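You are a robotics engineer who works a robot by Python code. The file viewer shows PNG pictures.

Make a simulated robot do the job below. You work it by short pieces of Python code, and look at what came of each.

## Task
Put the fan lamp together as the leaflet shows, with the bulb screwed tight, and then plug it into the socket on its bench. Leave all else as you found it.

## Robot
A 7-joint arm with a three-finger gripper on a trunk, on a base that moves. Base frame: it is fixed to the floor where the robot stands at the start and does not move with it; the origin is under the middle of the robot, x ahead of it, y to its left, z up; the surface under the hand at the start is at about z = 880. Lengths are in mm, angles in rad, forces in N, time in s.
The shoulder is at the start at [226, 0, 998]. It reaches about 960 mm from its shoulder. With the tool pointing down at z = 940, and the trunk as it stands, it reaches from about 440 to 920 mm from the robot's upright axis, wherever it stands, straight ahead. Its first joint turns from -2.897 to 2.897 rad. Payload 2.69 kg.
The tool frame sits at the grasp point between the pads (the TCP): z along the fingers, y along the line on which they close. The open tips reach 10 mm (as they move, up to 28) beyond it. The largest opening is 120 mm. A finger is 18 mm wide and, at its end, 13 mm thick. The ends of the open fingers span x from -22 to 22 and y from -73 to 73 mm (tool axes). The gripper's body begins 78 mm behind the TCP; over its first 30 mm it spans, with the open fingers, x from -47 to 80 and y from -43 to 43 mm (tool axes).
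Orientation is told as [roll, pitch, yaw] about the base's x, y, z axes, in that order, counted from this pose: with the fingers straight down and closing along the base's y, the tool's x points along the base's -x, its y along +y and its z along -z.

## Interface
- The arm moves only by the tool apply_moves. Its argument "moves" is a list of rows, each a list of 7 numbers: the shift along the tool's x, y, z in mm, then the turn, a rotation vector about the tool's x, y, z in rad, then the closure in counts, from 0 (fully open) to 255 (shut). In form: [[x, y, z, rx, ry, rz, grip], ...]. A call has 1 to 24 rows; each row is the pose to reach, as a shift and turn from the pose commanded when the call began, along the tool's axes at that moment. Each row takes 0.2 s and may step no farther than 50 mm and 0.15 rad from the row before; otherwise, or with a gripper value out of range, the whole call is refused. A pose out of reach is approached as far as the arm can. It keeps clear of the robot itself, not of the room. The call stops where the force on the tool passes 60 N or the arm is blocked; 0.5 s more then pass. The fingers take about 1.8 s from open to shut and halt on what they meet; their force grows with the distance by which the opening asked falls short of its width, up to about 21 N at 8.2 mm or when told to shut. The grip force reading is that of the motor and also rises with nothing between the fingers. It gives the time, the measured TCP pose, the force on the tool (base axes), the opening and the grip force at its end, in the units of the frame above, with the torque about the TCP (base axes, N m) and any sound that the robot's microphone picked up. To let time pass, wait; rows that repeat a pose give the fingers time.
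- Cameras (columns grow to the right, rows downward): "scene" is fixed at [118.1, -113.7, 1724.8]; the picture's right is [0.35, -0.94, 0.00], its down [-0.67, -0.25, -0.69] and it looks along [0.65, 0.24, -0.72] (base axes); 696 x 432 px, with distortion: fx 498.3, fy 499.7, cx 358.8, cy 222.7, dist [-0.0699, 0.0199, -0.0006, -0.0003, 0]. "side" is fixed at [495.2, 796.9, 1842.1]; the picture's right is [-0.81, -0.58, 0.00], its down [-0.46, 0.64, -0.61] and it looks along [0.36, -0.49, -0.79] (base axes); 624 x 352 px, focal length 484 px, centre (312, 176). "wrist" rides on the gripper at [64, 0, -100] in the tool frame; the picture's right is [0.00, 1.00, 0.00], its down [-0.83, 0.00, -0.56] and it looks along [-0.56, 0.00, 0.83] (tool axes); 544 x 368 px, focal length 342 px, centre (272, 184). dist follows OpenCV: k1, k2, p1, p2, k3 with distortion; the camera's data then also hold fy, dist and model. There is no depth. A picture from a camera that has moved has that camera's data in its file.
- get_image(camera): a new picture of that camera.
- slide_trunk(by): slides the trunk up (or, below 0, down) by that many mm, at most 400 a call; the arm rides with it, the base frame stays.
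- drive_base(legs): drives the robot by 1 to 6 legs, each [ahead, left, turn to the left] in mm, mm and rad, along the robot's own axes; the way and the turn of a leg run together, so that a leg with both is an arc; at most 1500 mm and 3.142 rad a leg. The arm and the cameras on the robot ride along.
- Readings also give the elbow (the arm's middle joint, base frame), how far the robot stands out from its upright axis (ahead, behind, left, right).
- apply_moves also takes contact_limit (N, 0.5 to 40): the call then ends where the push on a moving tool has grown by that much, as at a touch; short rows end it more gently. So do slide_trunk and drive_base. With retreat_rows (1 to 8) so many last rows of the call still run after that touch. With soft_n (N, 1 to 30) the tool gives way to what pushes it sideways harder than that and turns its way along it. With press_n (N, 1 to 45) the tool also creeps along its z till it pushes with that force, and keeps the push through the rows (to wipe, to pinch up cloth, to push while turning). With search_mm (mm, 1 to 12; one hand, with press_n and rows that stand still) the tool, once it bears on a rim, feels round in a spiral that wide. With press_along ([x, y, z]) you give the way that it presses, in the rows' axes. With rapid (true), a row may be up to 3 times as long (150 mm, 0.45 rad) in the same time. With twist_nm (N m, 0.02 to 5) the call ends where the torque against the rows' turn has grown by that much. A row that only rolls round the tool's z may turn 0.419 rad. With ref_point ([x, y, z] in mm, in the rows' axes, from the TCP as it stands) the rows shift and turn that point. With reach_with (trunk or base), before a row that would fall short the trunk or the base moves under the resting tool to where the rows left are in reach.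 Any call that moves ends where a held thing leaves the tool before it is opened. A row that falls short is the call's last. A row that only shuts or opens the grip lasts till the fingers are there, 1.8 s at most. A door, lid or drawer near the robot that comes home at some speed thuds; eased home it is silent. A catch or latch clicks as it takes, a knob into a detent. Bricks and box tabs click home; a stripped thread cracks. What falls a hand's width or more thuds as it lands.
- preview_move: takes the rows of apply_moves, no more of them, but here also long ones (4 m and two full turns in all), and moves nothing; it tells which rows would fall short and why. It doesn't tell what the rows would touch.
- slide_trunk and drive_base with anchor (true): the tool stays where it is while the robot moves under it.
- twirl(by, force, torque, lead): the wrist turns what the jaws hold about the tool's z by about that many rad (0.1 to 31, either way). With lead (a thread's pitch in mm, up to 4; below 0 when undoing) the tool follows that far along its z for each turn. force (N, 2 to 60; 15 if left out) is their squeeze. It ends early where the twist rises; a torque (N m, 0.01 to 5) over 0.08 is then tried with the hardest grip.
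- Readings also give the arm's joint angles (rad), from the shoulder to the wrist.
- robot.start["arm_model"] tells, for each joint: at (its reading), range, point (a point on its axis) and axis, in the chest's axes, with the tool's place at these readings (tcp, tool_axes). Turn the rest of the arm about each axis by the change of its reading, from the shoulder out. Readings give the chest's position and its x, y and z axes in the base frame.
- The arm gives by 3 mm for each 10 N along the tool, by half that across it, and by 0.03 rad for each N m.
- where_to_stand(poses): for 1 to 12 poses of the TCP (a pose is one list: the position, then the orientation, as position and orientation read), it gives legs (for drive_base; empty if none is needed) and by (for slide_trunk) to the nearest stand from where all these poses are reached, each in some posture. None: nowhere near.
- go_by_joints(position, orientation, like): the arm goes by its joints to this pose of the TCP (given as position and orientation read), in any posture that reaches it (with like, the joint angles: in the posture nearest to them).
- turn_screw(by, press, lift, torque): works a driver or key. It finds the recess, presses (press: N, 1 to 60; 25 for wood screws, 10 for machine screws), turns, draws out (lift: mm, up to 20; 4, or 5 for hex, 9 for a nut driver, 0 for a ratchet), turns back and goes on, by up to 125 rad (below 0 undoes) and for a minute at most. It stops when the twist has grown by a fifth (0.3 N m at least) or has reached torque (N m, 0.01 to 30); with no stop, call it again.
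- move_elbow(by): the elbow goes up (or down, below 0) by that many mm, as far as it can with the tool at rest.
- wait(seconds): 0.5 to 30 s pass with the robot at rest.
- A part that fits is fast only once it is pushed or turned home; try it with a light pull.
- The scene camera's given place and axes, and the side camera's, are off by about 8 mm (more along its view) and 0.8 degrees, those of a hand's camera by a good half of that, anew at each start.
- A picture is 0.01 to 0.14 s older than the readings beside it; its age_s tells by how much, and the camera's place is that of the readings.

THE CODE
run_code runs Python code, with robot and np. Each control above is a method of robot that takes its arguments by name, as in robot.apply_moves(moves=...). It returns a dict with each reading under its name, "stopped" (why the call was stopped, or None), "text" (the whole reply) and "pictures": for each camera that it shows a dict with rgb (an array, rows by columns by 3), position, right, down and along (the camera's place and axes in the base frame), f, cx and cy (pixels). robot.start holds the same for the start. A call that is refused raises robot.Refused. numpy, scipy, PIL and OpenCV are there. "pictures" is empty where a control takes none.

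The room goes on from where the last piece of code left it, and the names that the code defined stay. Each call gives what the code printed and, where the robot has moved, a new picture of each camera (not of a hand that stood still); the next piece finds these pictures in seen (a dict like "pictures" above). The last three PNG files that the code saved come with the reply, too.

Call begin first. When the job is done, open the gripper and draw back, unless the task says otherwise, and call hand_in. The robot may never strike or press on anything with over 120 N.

Request:
begin()

```text
The code runs in /workdir/runs/start0.
t: 0.0
position: [529.2, -221.0, 1000.6]
orientation: [0.0, -0.001, 0.001]
force: [0.1, -1.1, -0.5]
ft_torque: [0.02, 0.0, -0.04]
finger_gap: 119.9
grasp_force: 0.0
joint angles: [-0.44, 1.841, 1.07, 2.014, 1.091, 1.878, 1.422]
elbow: [548.5, 119.4, 1109.2]
trunk travel left (down, up): [-575.0, 38.0]
robot x, y, heading: [4.3, 0.2, 0.002]
stands out: [621.0, 306.0, 306.0, 306.0]
chest position: [126.0, 0.0, 998.9]
chest axes: [[1.0, 0.0, 0.0], [0.0, 1.0, 0.0], [0.0, 0.0, 1.0]]
at 0 s; pictures: scene, wrist, side
```

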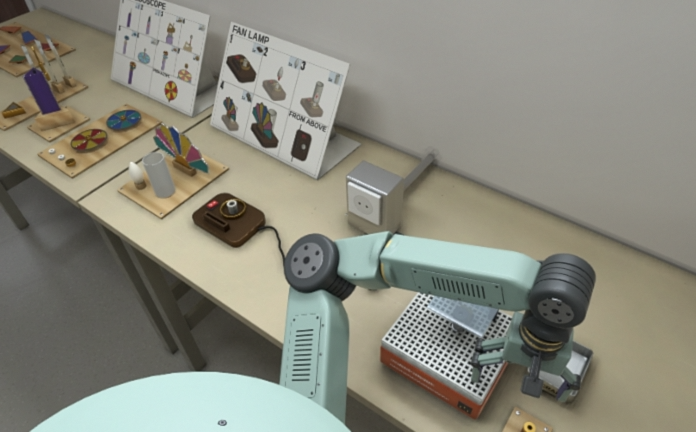

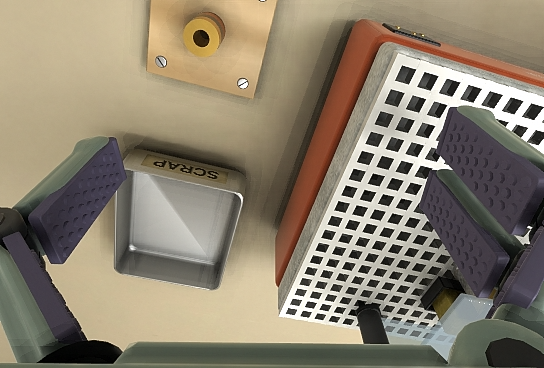

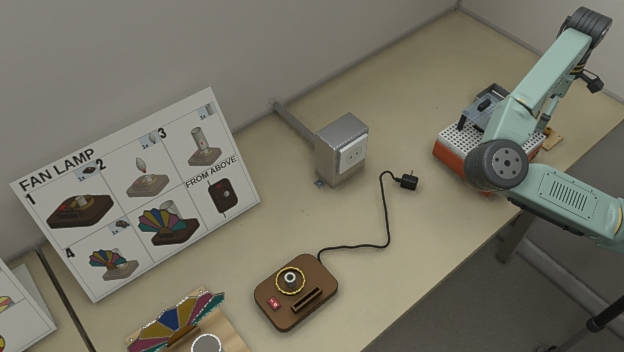

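```python
from PIL import Image
import cv2
print(robot.start.keys())
for k,v in robot.start.items():
    if k!='pictures': print(k, v)
P=robot.start['pictures']
for k,v in P.items():
    print(k,{a:(b if a!='rgb' else b.shape) for a,b in v.items()})
def crop(img,box,s,name):
    im=Image.fromarray(img).crop(box); im=im.resize((int(im.width*s),int(im.height*s)),Image.LANCZOS); im.save(name)
crop(P['scene']['rgb'],(100,10,420,260),4,'a.png')
crop(P['side']['rgb'],(0,70,280,320),4,'b.png')
crop(P['side']['rgb'],(220,100,450,340),4,'c.png')
```

```text
dict_keys(['stopped', 'text', 't', 'position', 'orientation', 'force', 'ft_torque', 'finger_gap', 'grasp_force', 'joint angles', 'elbow', 'trunk travel left (down, up)', 'robot x, y, heading', 'stands out', 'chest position', 'chest axes', 'pictures', 'arm_model'])
stopped None
text t: 0.0
position: [529.2, -221.0, 1000.6]
orientation: [0.0, -0.001, 0.001]
force: [0.1, -1.1, -0.5]
ft_torque: [0.02, 0.0, -0.04]
finger_gap: 119.9
grasp_force: 0.0
joint angles: [-0.44, 1.841, 1.07, 2.014, 1.091, 1.878, 1.422]
elbow: [548.5, 119.4, 1109.2]
trunk travel left (down, up): [-575.0, 38.0]
robot x, y, heading: [4.3, 0.2, 0.002]
stands out: [621.0, 306.0, 306.0, 306.0]
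chest position: [126.0, 0.0, 998.9]
chest axes: [[1.0, 0.0, 0.0], [0.0, 1.0, 0.0], [0.0, 0.0, 1.0]]
t 0.0
position [529.2, -221.0, 1000.6]
orientation [0.0, -0.001, 0.001]
force [0.1, -1.1, -0.5]
ft_torque [0.02, 0.0, -0.04]
finger_gap 119.9
grasp_force 0.0
joint angles [-0.44, 1.841, 1.07, 2.014, 1.091, 1.878, 1.422]
elbow [548.5, 119.4, 1109.2]
trunk travel left (down, up) [-575.0, 38.0]
robot x, y, heading [4.3, 0.2, 0.002]
stands out [621.0, 306.0, 306.0, 306.0]
chest position [126.0, 0.0, 998.9]
chest axes [[1.0, 0.0, 0.0], [0.0, 1.0, 0.0], [0.0, 0.0, 1.0]]
arm_model {'at': [-0.44, 1.84202, 1.06971, 2.01411, 1.09013, 1.87832, 1.42227], 'range': [[-2.86234, 2.86234], [-1.15192, 2.16421], [-2.56563, 2.56563], [0.03491, 2.56563], [-2.86234, 2.86234], [-2.00713, 2.00713], [-3.00197, 3.00197]], 'point': [[100.0, 0.0, 100.0], [100.0, 0.0, 0.0], [194.1, 44.3, 28.9], [422.9, 117.8, 112.8], [438.2, 9.5, 163.3], [403.6, -221.2, 237.5], [403.5, -221.2, 167.5]], 'axis': [[0.0, 0.0, -1.0], [0.426, -0.9047, 0.0], [0.8716, 0.4104, 0.268], [0.4173, -0.3345, -0.845], [-0.1416, -0.9424, 0.3031], [0.9889, -0.1486, -0.0001], [-0.0002, -0.0005, -1.0]], 'slides': [False, False, False, False, False, False, False], 'tcp': [403.5, -221.3, 2.1], 'tool_axes': [[-1.0, 0.0006, 0.0002], [0.0006, 1.0, -0.0005], [-0.0002, -0.0005, -1.0]]}
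scene {'position': array([ 118.1, -113.7, 1724.8]), 'right': array([ 0.3514, -0.9362,  0.    ]), 'down': array([-0.6743, -0.2531, -0.6937]), 'along': array([ 0.6495,  0.2438, -0.7202]), 'f': 498.3, 'cx': 358.8, 'cy': 222.7, 'fy': 499.7, 'dist': array([-0.0699,  0.0199, -0.0006, -0.0003,  0.    ]), 'model': 'radial', 'age_s': 0.038, 'rgb': (432, 696, 3)}
wrist {'position': array([ 463.3, -221.1, 1099. ]), 'right': array([-0.0037,  1.    , -0.0019]), 'down': array([0.8308, 0.0041, 0.5566]), 'along': array([ 5.566e-01,  5.000e-04, -8.308e-01]), 'f': 341.5, 'cx': 272.0, 'cy': 184.0, 'age_s': 0.025, 'rgb': (368, 544, 3)}
side {'position': array([ 495.2,  796.9, 1842.1]), 'right': array([-0.811, -0.585,  0.   ]), 'down': array([-0.4644,  0.6437, -0.6082]), 'along': array([ 0.3558, -0.4933, -0.7938]), 'f': 483.6, 'cx': 312.0, 'cy': 176.0, 'age_s': 0.032, 'rgb': (352, 624, 3)}
at 0 s; pictures: a.png, b.png, c.png
```

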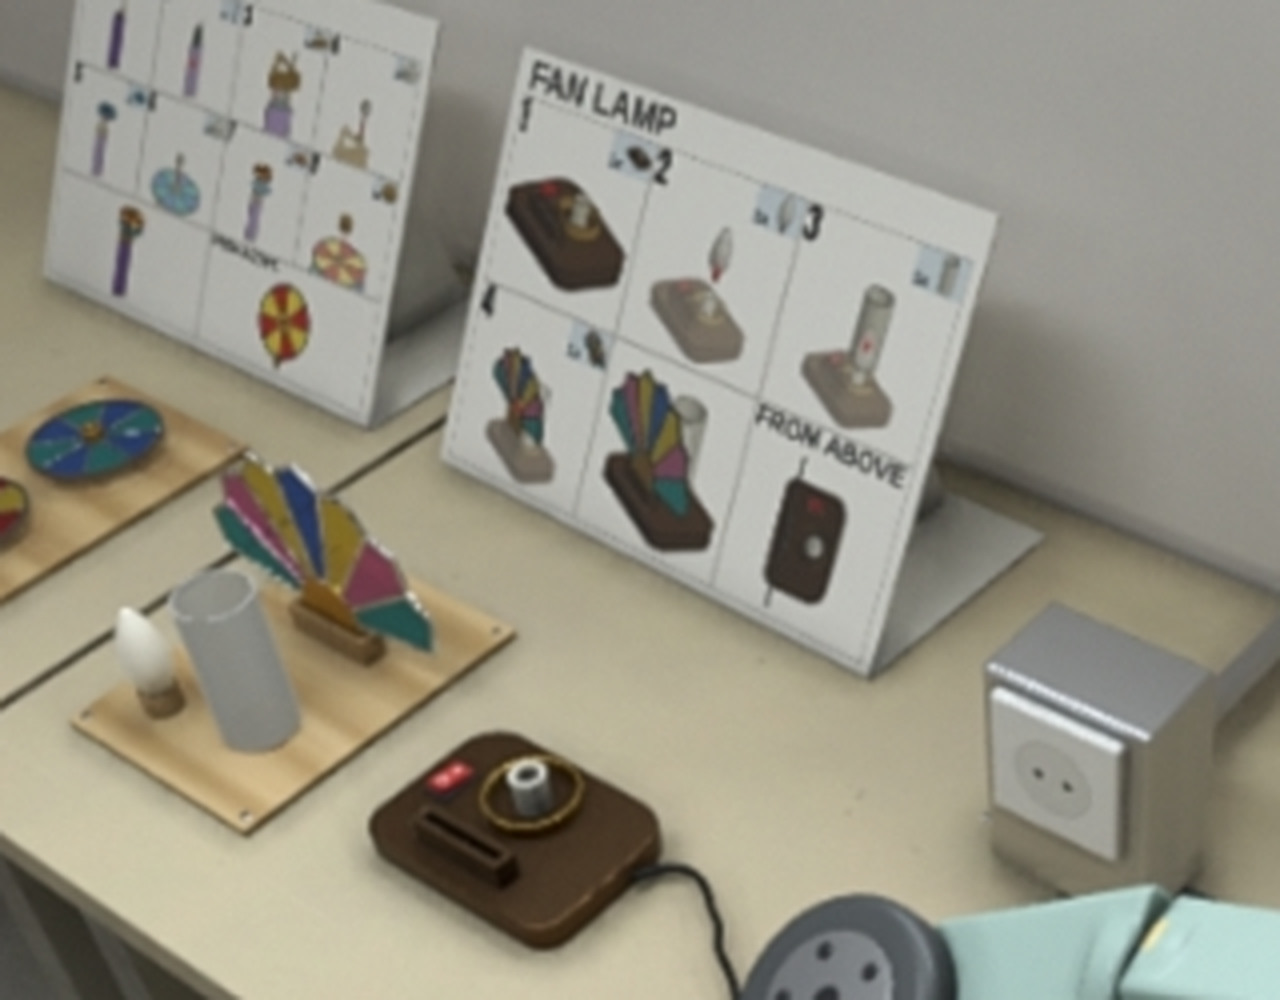

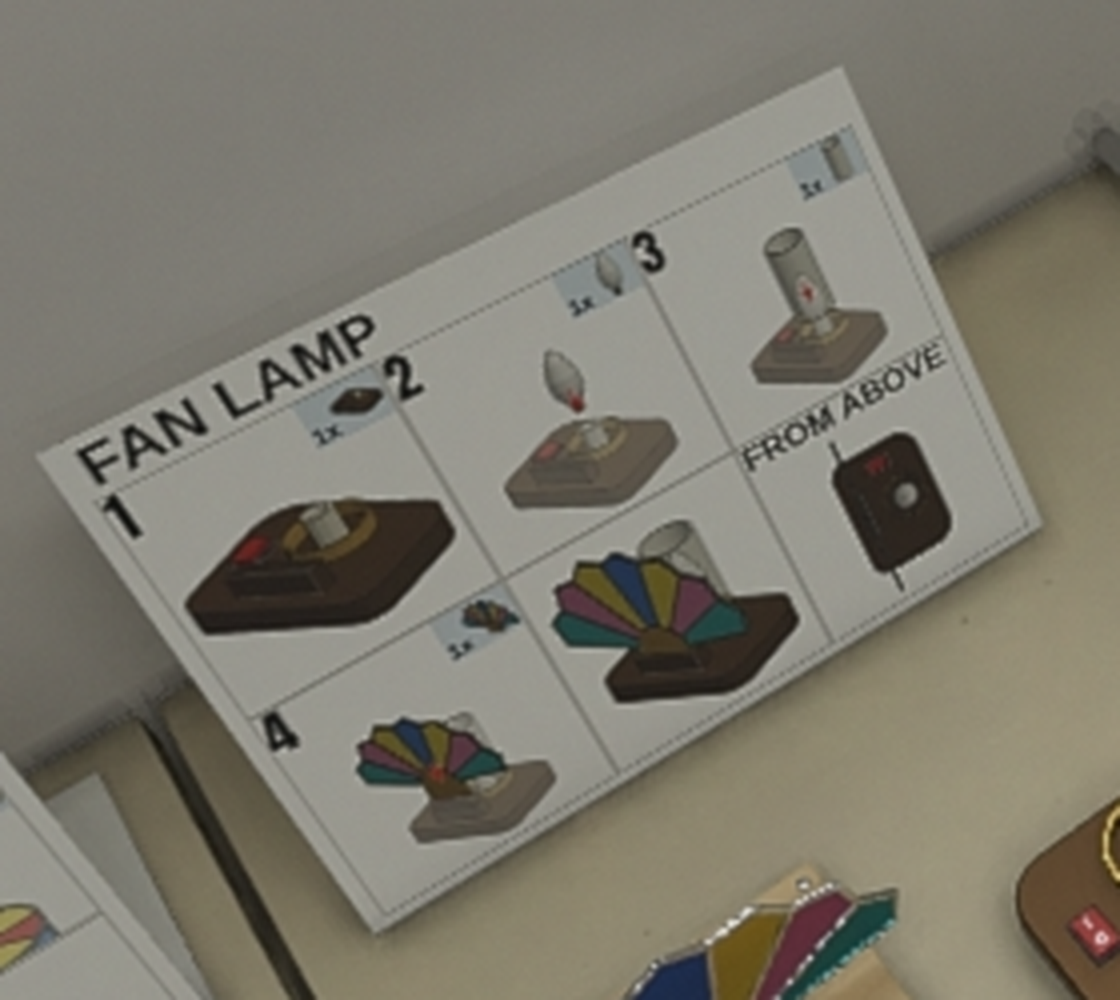

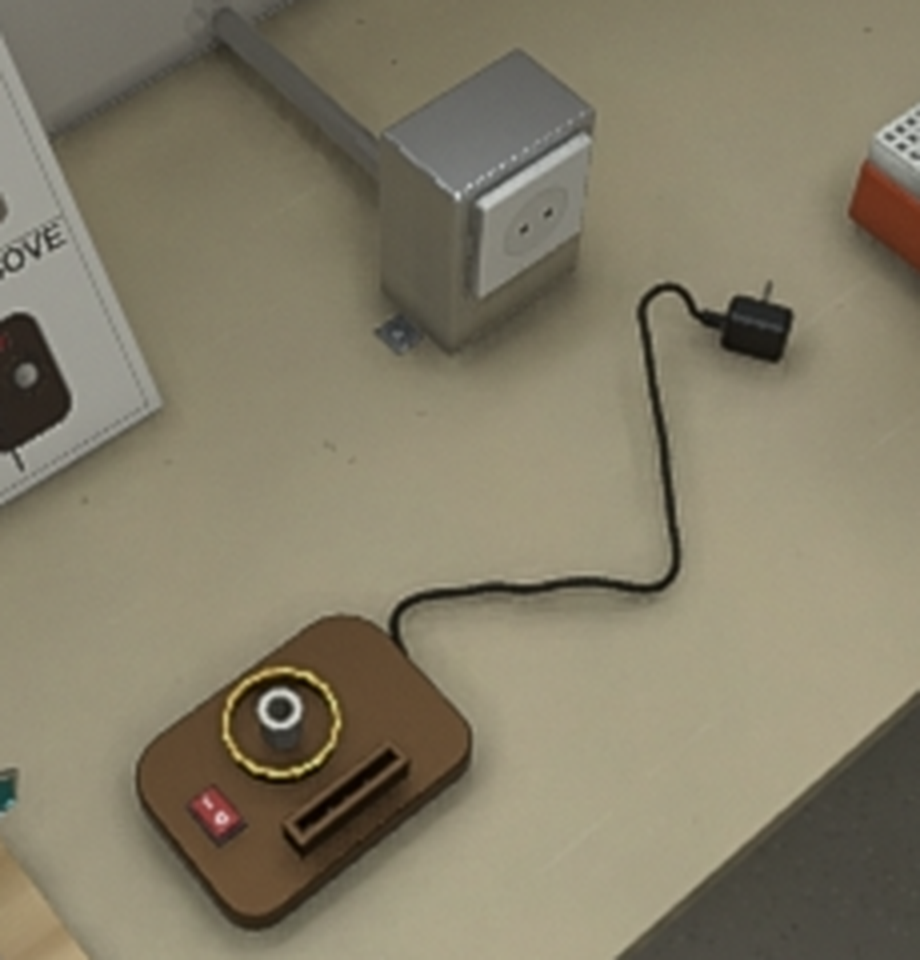

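```python
from scipy.spatial.transform import Rotation as Rot
np.set_printoptions(precision=2,suppress=True,linewidth=160)
def ray(c,uv):
    u,v=uv
    fy=c.get('fy',c['f'])
    if 'dist' in c and c['dist'] is not None:
        K=np.array([[c['f'],0,c['cx']],[0,fy,c['cy']],[0,0,1.]])
        x,y=cv2.undistortPoints(np.array([[[u,v]]],float),K,np.array(c['dist'],float))[0,0]
    else:
        x=(u-c['cx'])/c['f']; y=(v-c['cy'])/fy
    d=np.array(c['along'])+x*np.array(c['right'])+y*np.array(c['down'])
    return np.array(c['position'],float), d/np.linalg.norm(d)
def proj(c,p):
    q=np.array(p,float)-c['position']
    X=np.array([q@c['right'],q@c['down'],q@c['along']])
    x,y=X[0]/X[2],X[1]/X[2]
    if 'dist' in c and c['dist'] is not None:
        k1,k2,p1,p2,k3=c['dist']; r2=x*x+y*y
        s=1+k1*r2+k2*r2*r2+k3*r2**3
        x,y=x*s+2*p1*x*y+p2*(r2+2*x*x), y*s+p1*(r2+2*y*y)+2*p2*x*y
    return np.array([c['f']*x+c['cx'],c.get('fy',c['f'])*y+c['cy']])
def onz(c,uv,z):
    o,d=ray(c,uv); return o+d*(z-o[2])/d[2]
def tri(*obs):
    A=np.zeros((3,3));b=np.zeros(3);rs=[]
    for c,uv in obs:
        o,d=ray(c,uv);M=np.eye(3)-np.outer(d,d);A+=M;b+=M@o;rs.append((o,M))
    p=np.linalg.solve(A,b)
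    return p,[round(float(np.linalg.norm(M@(p-o))),1) for o,M in rs]
S0=P['scene'];D0=P['side']
sc=lambda x,y:(100+x/4,10+y/4)
sd=lambda x,y:(220+x/4,100+y/4)
sb=lambda x,y:(x/4,70+y/4)
print('holder top',tri((S0,sc(527,773)),(D0,sd(281,708))))
print('switch',tri((S0,sc(450,776)),(D0,sd(216,811))))
print('hole L',tri((S0,sc(1038,773)),(D0,sd(524,230))))
print('hole R',tri((S0,sc(1067,787)),(D0,sd(548,212))))
print('box top FL',tri((S0,sc(988,665)),(D0,sd(458,197))))
print('box top FR',tri((S0,sc(1146,736)),(D0,sd(596,110))))
print('leaflet BR',tri((S0,sc(868,678)),(D0,sb(1042,524))))
print('leaflet BL',tri((S0,sc(441,461)),(D0,sb(376,934))))
print('leaflet TL',tri((S0,sc(526,47)),(D0,sb(38,456))))
print('leaflet TR',tri((S0,sc(998,215)),(D0,sb(842,67))))
print('tray corner',tri((S0,sc(497,630)),(D0,sb(805,886))))
```

```text
holder top (array([795.3 , 461.02, 918.12]), [4.0, 4.0])
switch (array([794.4 , 518.53, 897.03]), [4.1, 4.1])
hole L (array([844.47, 159.36, 976.16]), [3.1, 3.1])
hole R (array([839.72, 140.62, 976.93]), [2.6, 2.6])
box top FL (array([ 867.65,  196.18, 1023.6 ]), [2.4, 2.4])
box top FR (array([ 838.78,   98.06, 1028.23]), [3.0, 3.0])
leaflet BR (array([987.5 , 329.44, 875.51]), [2.5, 2.5])
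leaflet BL (array([1112.54,  734.34,  863.32]), [2.7, 2.7])
leaflet TL (array([1257.33,  692.75, 1126.64]), [0.6, 0.6])
leaflet TR (array([1129.11,  289.96, 1137.26]), [1.0, 1.0])
tray corner (array([944.14, 582.47, 873.86]), [4.9, 4.9])
at 0 s; pictures: none, as the robot has not moved
```

```python
for uv in [(617,957),(920,692)]: print('edge side',onz(D0,sd(*uv),875))
for uv in [(0,150),(78,200),(200,288),(283,346),(430,430)]: print('edge scene',onz(S0,uv,875))
print('plug',onz(D0,sd(757,325),890))
for n,uv in dict(trayFL=(75,722),trayFR=(247,830),trayBR=(515,635),bulbfoot=(163,705),chimfoot=(262,725),fanholder=(338,640)).items(): print(n,onz(S0,sc(*uv),878))
crop(S0['rgb'],(300,140,696,432),3,'a.png')
crop(D0['rgb'],(380,0,624,352),3,'b.png')
```

```text
edge side [586.81 456.85 875.  ]
edge side [528.17 236.02 875.  ]
edge scene [ 792.76 1236.43  875.  ]
edge scene [708.96 866.91 875.  ]
edge scene [586.88 421.52 875.  ]
edge scene [525.95 195.02 875.  ]
edge scene [ 468.03 -112.32  875.  ]
plug [718.44  78.48 890.  ]
trayFL [772.58 787.62 878.  ]
trayFR [731.1  623.27 878.  ]
trayBR [945.89 564.92 878.  ]
bulbfoot [806.01 743.78 878.  ]
chimfoot [812.68 671.21 878.  ]
fanholder [900.38 673.63 878.  ]
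at 0 s; pictures: a.png, b.png
```

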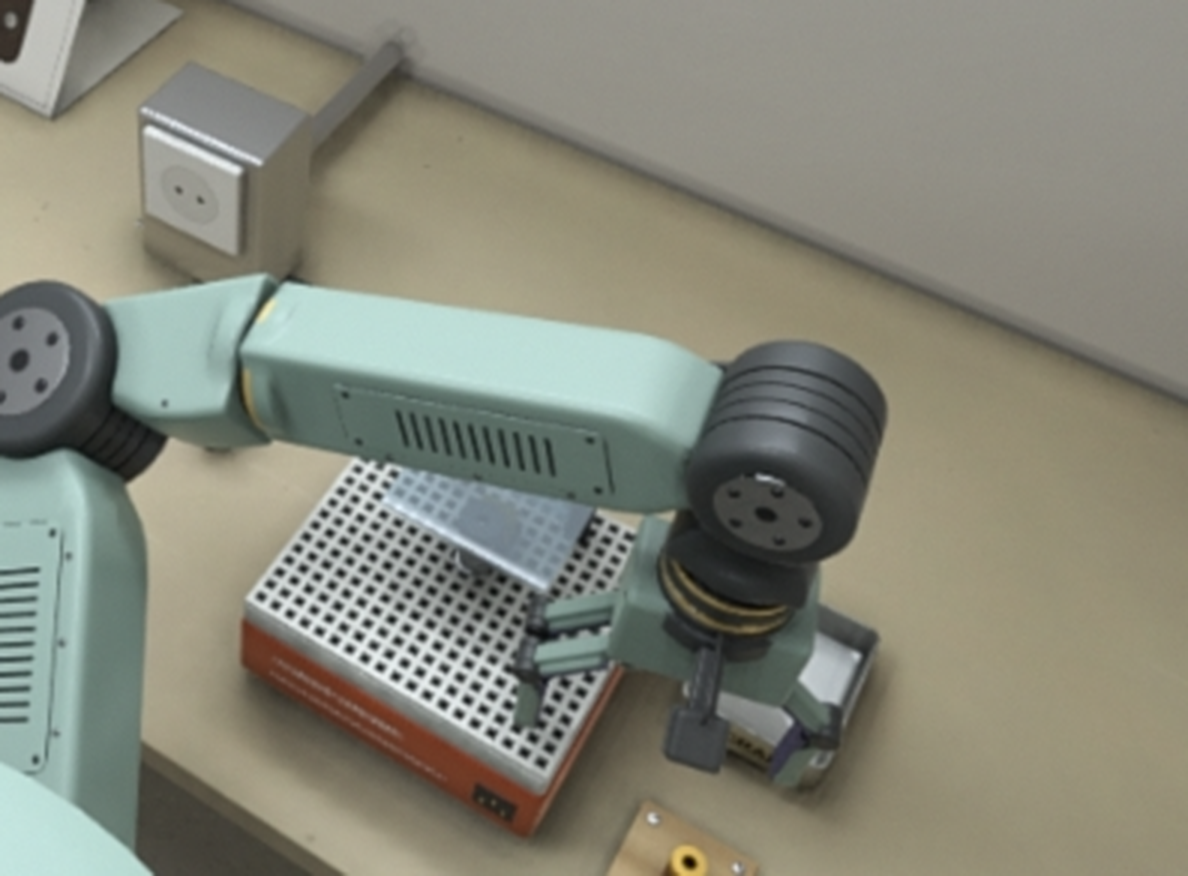

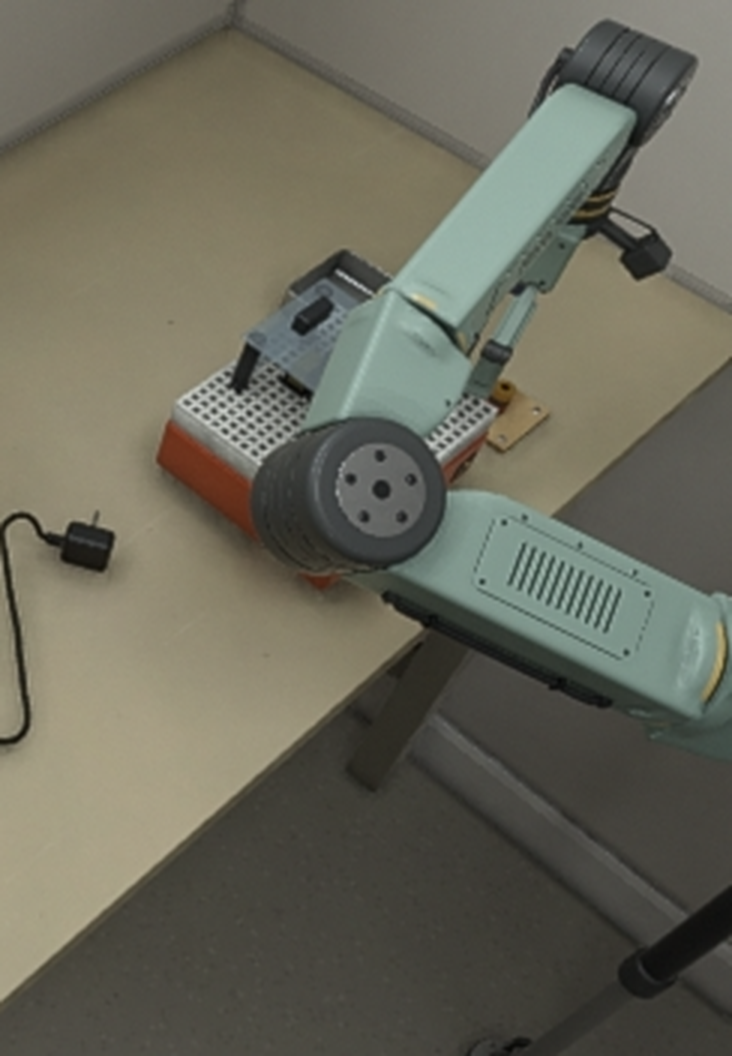

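```python
R0=np.diag([-1.,1,-1])
def o2R(o): return Rot.from_euler('xyz',o).as_matrix()@R0
def R2o(R): return Rot.from_matrix(R@R0).as_euler('xyz')
st={'r':robot.start,'grip':0}
def upd(r,show=True):
    st['r']=r
    if show: brief(r)
    return r
def brief(r):
    print('t',r['t'],'p',r['position'],'o',r['orientation'],'F',r['force'],'T',r['ft_torque'],'gap',r['finger_gap'],'gf',r['grasp_force'],'\n   q',r['joint angles'],'elb',r['elbow'],'stop',r['stopped'])
    extra=[l for l in r['text'].split('\n') if not any(l.startswith(k) for k in ['t:','position','orientation','force:','ft_torque','finger_gap','grasp_force','joint angles','elbow','trunk travel','robot x','stands out','chest'])]
    if extra: print('   ',extra)
def pose():
    r=st['r']; return np.array(r['position'],float),o2R(r['orientation'])
def mkrows(p,R,grip=None,step=40,astep=0.12,nmin=1):
    p0,Rc=pose()
    if grip is None: grip=st['grip']
    d=Rc.T@(np.array(p,float)-p0)
    rv=np.zeros(3) if R is None else Rot.from_matrix(Rc.T@R).as_rotvec()
    n=max(nmin,int(np.ceil(max(np.linalg.norm(d)/step,np.linalg.norm(rv)/astep))))
    return [list(d*i/n)+list(rv*i/n)+[grip] for i in range(1,n+1)]
def goto(p,R=None,grip=None,step=40,astep=0.12,show=True,**kw):
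    if grip is not None: st['grip']=grip
    for it in range(6):
        rows=mkrows(p,R,None,step,astep)
        last=len(rows)<=24
        r=upd(robot.apply_moves(moves=[[float(x) for x in w] for w in rows[:24]],**kw),show and last)
        if last: break
        if r['stopped']: brief(r); break
    return r
def prev(p,R=None):
    rows=mkrows(p,R,None,150,0.3)
    r=robot.preview_move(moves=[[float(x) for x in w] for w in rows]); print(r['text']); return r
AM=robot.start['arm_model']
def fk(q,chestp=None,chestR=None):
    pts=np.array(AM['point'],float);ax=np.array(AM['axis'],float)
    tcp=np.array(AM['tcp'],float);TA=np.array(AM['tool_axes'],float)
    pts=pts.copy();ax=ax.copy()
    for i in range(7):
        Rm=Rot.from_rotvec(ax[i]/np.linalg.norm(ax[i])*(q[i]-AM['at'][i])).as_matrix()
        c=pts[i].copy()
        pts[i+1:]=(pts[i+1:]-c)@Rm.T+c; ax[i+1:]=ax[i+1:]@Rm.T
        tcp=Rm@(tcp-c)+c; TA=TA@Rm.T
    if chestp is None:
        chestp=np.array(st['r']['chest position']);chestR=np.array(st['r']['chest axes']).T
    return pts@chestR.T+chestp, chestR@tcp+chestp, chestR@TA.T
print(fk(robot.start['joint angles']))
for uv in [(593,323),(545,350),(624,295)]:
    print([onz(D0,uv,z) for z in (0,300,600)])
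p,R=pose()
r=goto(p+[0,0,170],R)
```

```text
(array([[ 226.  ,    0.  , 1098.9 ],
       [ 226.  ,    0.  ,  998.9 ],
       [ 320.13,   44.31, 1027.69],
       [ 549.01,  117.85, 1111.34],
       [ 564.38,    9.56, 1161.85],
       [ 529.9 , -221.13, 1236.14],
       [ 529.78, -221.18, 1166.14]]), array([ 529.73, -221.39, 1000.74]), array([[-1., -0., -0.],
       [-0.,  1., -0.],
       [ 0., -0., -1.]]))
[array([  12.21, -403.13,    0.  ]), array([  90.87, -207.69,  300.  ]), array([169.53, -12.26, 600.  ])]
[array([ 127.68, -191.88,    0.  ]), array([187.53, -30.85, 300.  ]), array([247.38, 130.18, 600.  ])]
[array([ -54.82, -593.91,    0.  ]), array([  34.76, -367.4 ,  300.  ]), array([ 124.33, -140.9 ,  600.  ])]
t 1.5 p [528.7, -220.9, 1155.1] o [-0.011, 0.0, -0.003] F [-0.1, 0.7, -1.0] T [-0.01, 0.01, 0.0] gap 119.9 gf 0.1 
   q [-0.433, 2.155, 0.962, 1.642, 0.864, 2.012, 1.576] elb [501.4, 95.1, 1210.8] stop None
    ['out of reach, approached as far as the arm can: row 5 (row 5: joint 2, 6 at its end (1 is at the shoulder); short by 13.0 mm and 0.0 rad)', "joints allow a turn about the tool's z of: [1.396, -4.538]"]
at 2 s; pictures: scene, wrist, side
```

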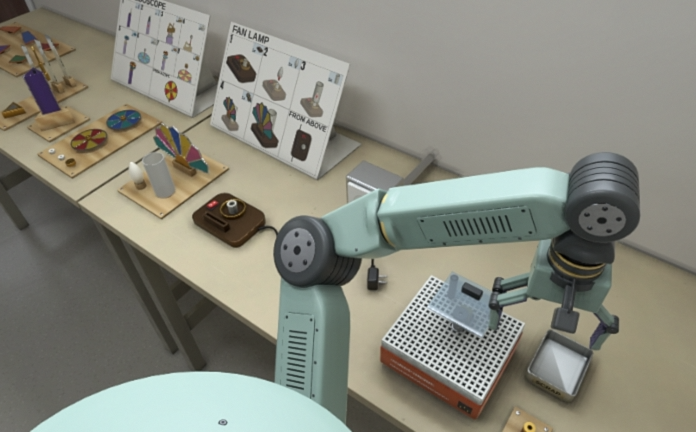

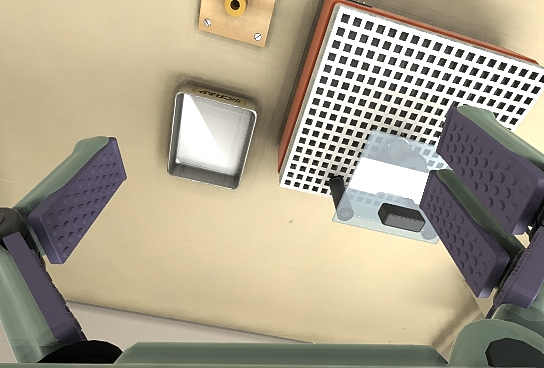

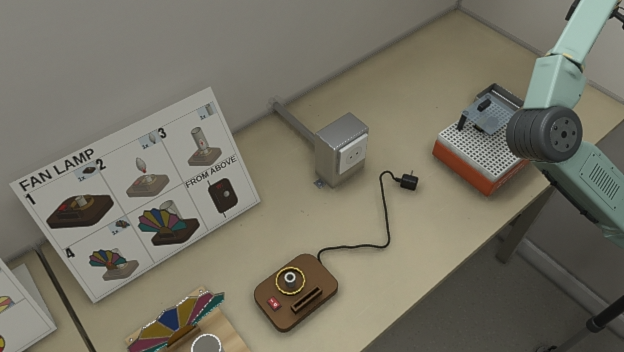

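```python
r=upd(robot.drive_base(legs=[[64,250,0]],contact_limit=15)); print(r['robot x, y, heading'],r['stands out'],r['chest position'])
for k,v in r['pictures'].items(): print(k,v['position'],v['along'])
```

```text
t 7.2 p [593.8, 30.9, 1156.0] o [-0.011, 0.0, 0.001] F [0.1, 0.3, 0.1] T [-0.04, 0.0, -0.04] gap 119.9 gf 0.1 
   q [-0.433, 2.155, 0.962, 1.642, 0.864, 2.012, 1.576] elb [567.5, 349.0, 1215.4] stop None
[62.9, 249.4, 0.001] [591.0, 306.0, 306.0, 306.0] [190.8, 251.5, 997.3]
at 7 s; pictures: scene, wrist, side
```

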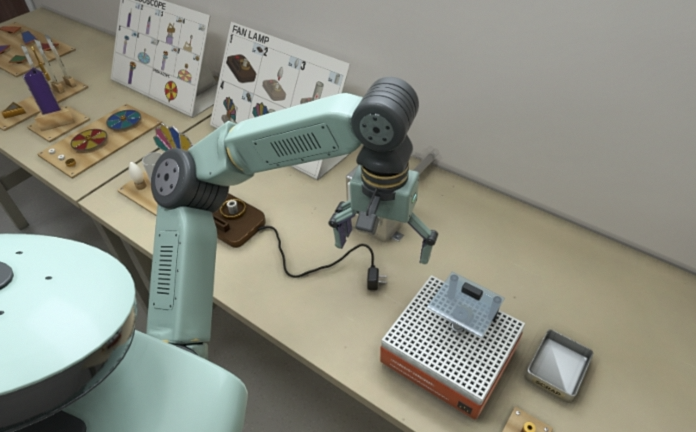

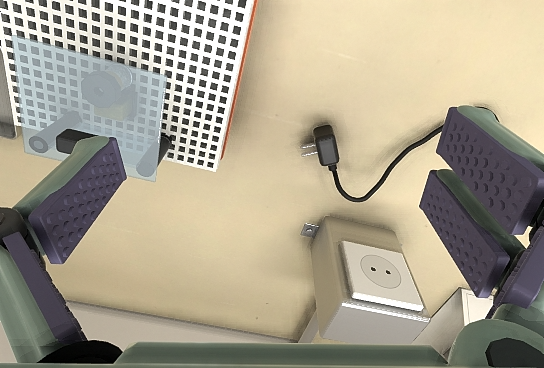

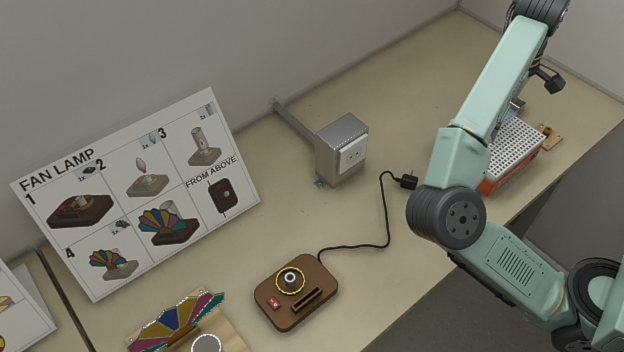

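```python
W1=seen['wrist'];S1=seen['scene']
def wcrop(c,box,s,name,rot=True):
    im=Image.fromarray(c['rgb']).crop(box); im=im.resize((int(im.width*s),int(im.height*s)),Image.LANCZOS)
    if rot: im=im.rotate(180)
    im.save(name)
wcrop(W1,(280,100,460,345),4,'a.png',False)
r=upd(robot.drive_base(legs=[[100,400,0],[0,0,-0.26]],contact_limit=15)); print(r['robot x, y, heading'],r['stands out'],r['chest position'])
```

```text
t 18.4 p [619.7, 314.3, 1154.9] o [-0.009, -0.003, -0.256] F [0.9, -0.4, 1.0] T [0.01, -0.01, 0.02] gap 119.9 gf 0.0 
   q [-0.433, 2.155, 0.962, 1.642, 0.864, 2.012, 1.576] elb [669.2, 626.7, 1213.5] stop None
[164.4, 658.0, -0.249] [590.0, 306.0, 306.0, 306.0] [287.1, 628.2, 996.5]
at 18 s; pictures: scene, wrist, side, a.png
```

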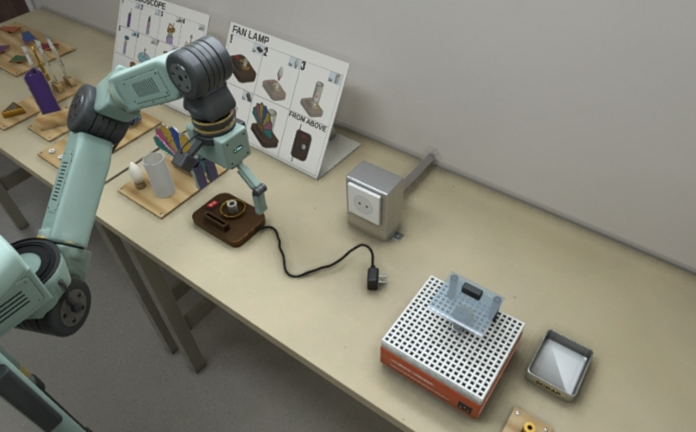

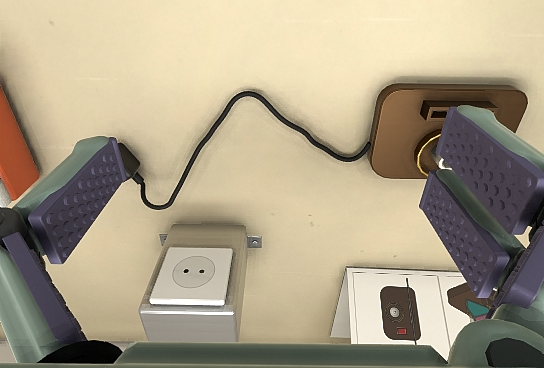

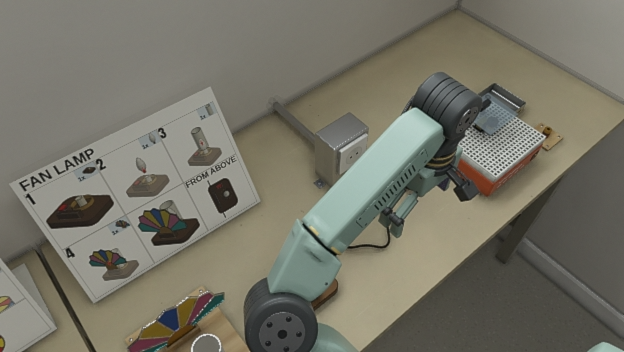

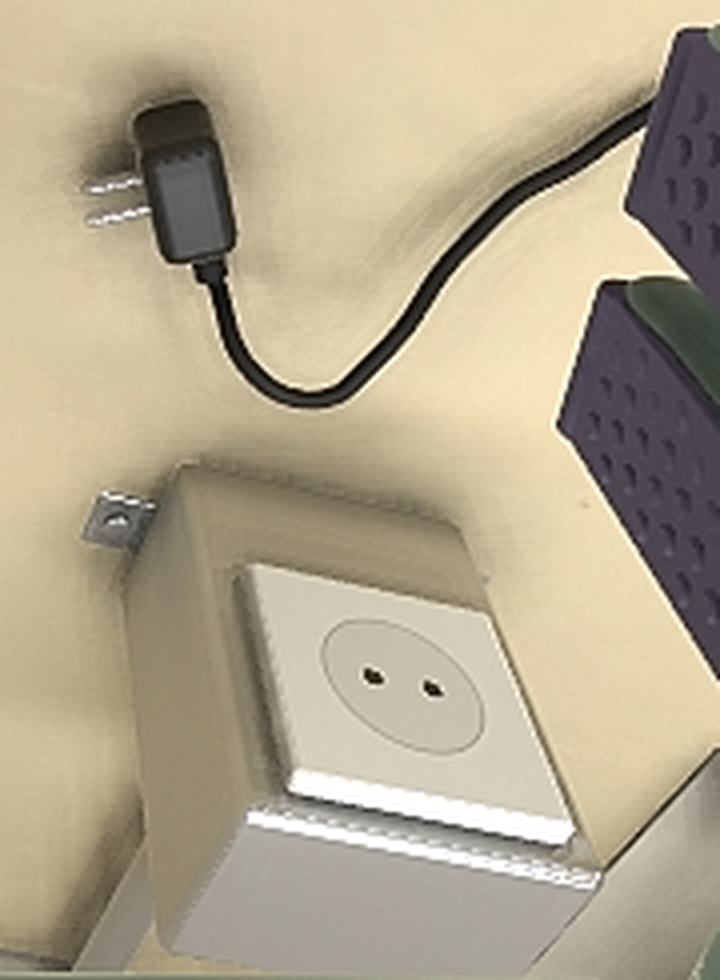

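```python
W2=seen['wrist']
Y0=-0.259
U=np.array([np.cos(Y0),np.sin(Y0),0]);V=np.array([-np.sin(Y0),np.cos(Y0),0]);Z=np.array([0,0,1.])
def B(u,v,z): return u*U+v*V+z*Z
def toB(p): return np.array([p@U,p@V,p[2]])
def RT(yaw=0,tilt=0,roll=0): return Rot.from_euler('z',Y0+yaw).as_matrix()@Rot.from_euler('y',-tilt).as_matrix()@Rot.from_euler('x',roll).as_matrix()@R0
print(toB(pose()[0]),toB(np.array([1120,510,1000.])))
prev(B(720,780,1140),RT(0,0.42))
```

```text
[ 518.53  462.53 1154.9 ] [ 952.03  779.84 1000.  ]
every row is in reach
at 18 s; pictures: scene, wrist, side
```

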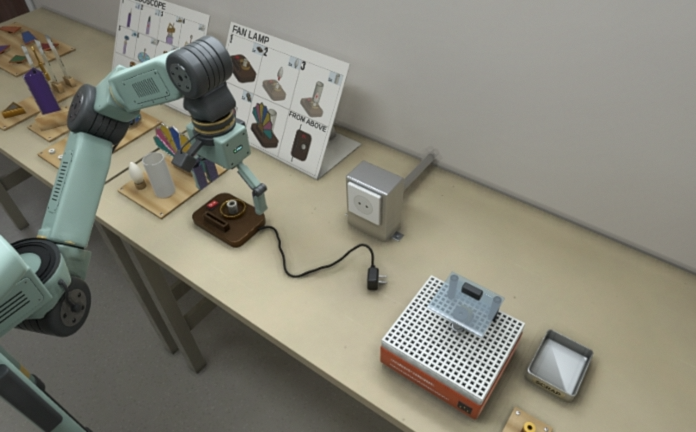

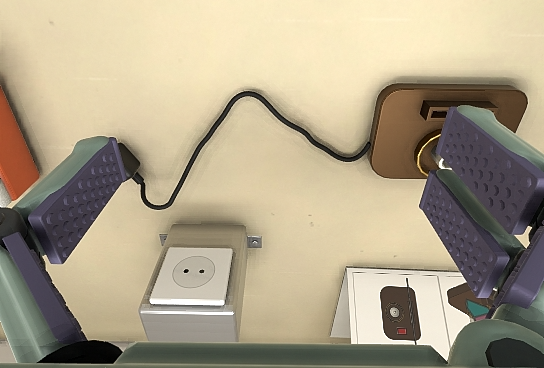

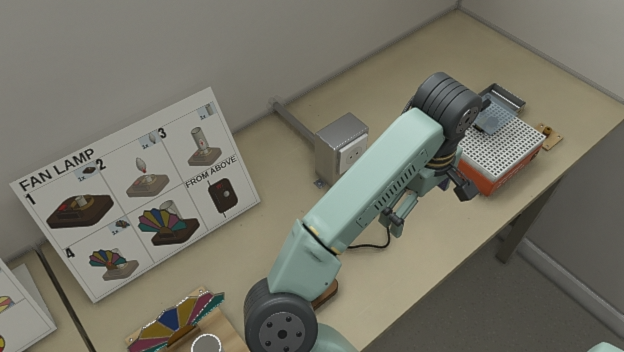

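```python
r=goto(B(720,780,1140),RT(0,0.42))
W3=robot.get_image(camera='wrist')['pictures']['wrist']
wcrop(W3,(0,0,544,368),2.5,'a.png')
```

```text
t 20.9 p [893.5, 571.0, 1139.9] o [-0.005, -0.415, -0.259] F [-0.8, -0.3, -0.1] T [0.01, -0.02, 0.02] gap 119.9 gf 0.0 
   q [-1.079, 1.911, 0.913, 1.607, 1.422, 1.85, 2.491] elb [629.7, 828.8, 1137.3] stop None
    ["joints allow a turn about the tool's z of: [0.524, -3.316]"]
at 21 s; pictures: scene, wrist, side, a.png
```

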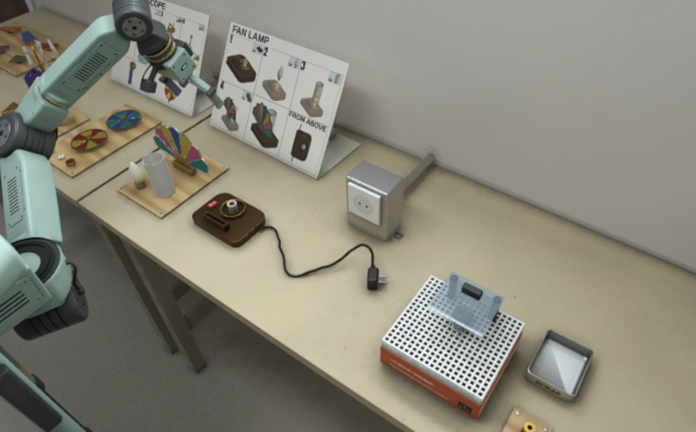

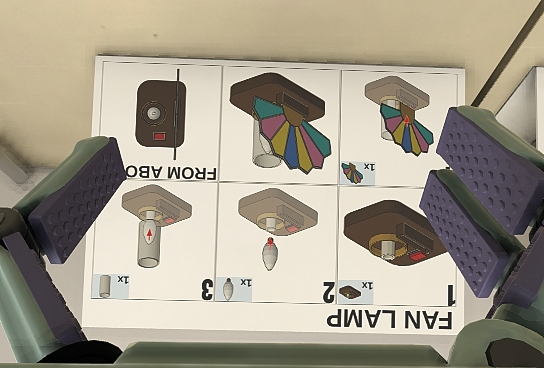

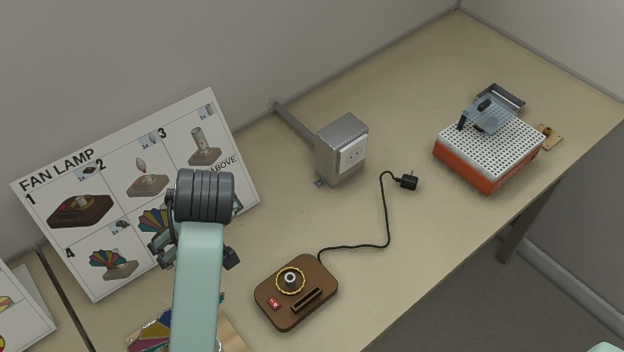

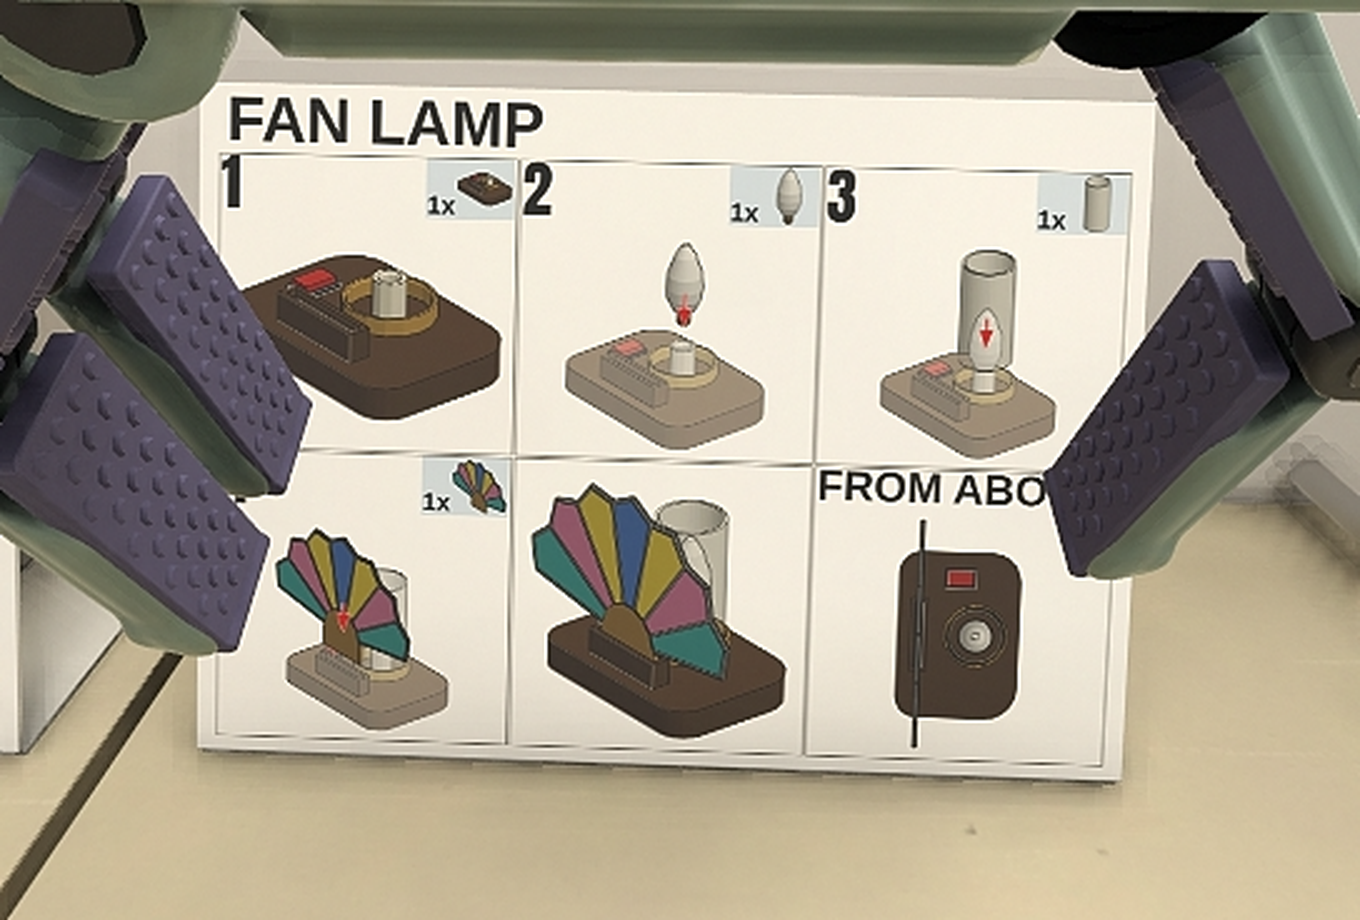

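```python
views={}
def snap(name):
    r=robot.get_image(camera='wrist'); c=r['pictures']['wrist']
    p,R=pose(); c=dict(c); c['tp']=p; c['tR']=R; views[name]=c
    return c
r=goto(B(540,870,1110),RT(0,0.0)); c=snap('t1'); wcrop(c,(0,0,544,368),2.5,'a.png')
r=goto(B(560,650,1060),RT(0,0.0)); c=snap('b1'); wcrop(c,(0,0,544,368),2.5,'b.png')
```

```text
t 22.4 p [769.6, 680.0, 1114.4] o [0.001, -0.079, -0.256] F [0.8, -0.6, 0.2] T [-0.02, -0.01, 0.0] gap 119.9 gf 0.1 
   q [-1.443, 1.97, 0.915, 1.747, 1.037, 2.012, 2.573] elb [528.7, 893.5, 1158.0] stop None
    ["out of reach, approached as far as the arm can: row 6 (row 6: the arm would meet the robot's body; short by 34.0 mm and 0.07 rad)", "joints allow a turn about the tool's z of: [0.349, 0.0]"]
t 24.1 p [707.7, 484.4, 1060.9] o [0.001, 0.008, -0.257] F [-0.8, -0.8, -0.8] T [-0.01, -0.03, -0.02] gap 119.9 gf 0.1 
   q [-1.093, 2.07, 1.019, 1.963, 0.873, 1.822, 2.042] elb [610.4, 813.1, 1187.9] stop None
    ["joints allow a turn about the tool's z of: [1.047, -5.061]"]
at 24 s; pictures: scene, wrist, side, a.png, b.png
```

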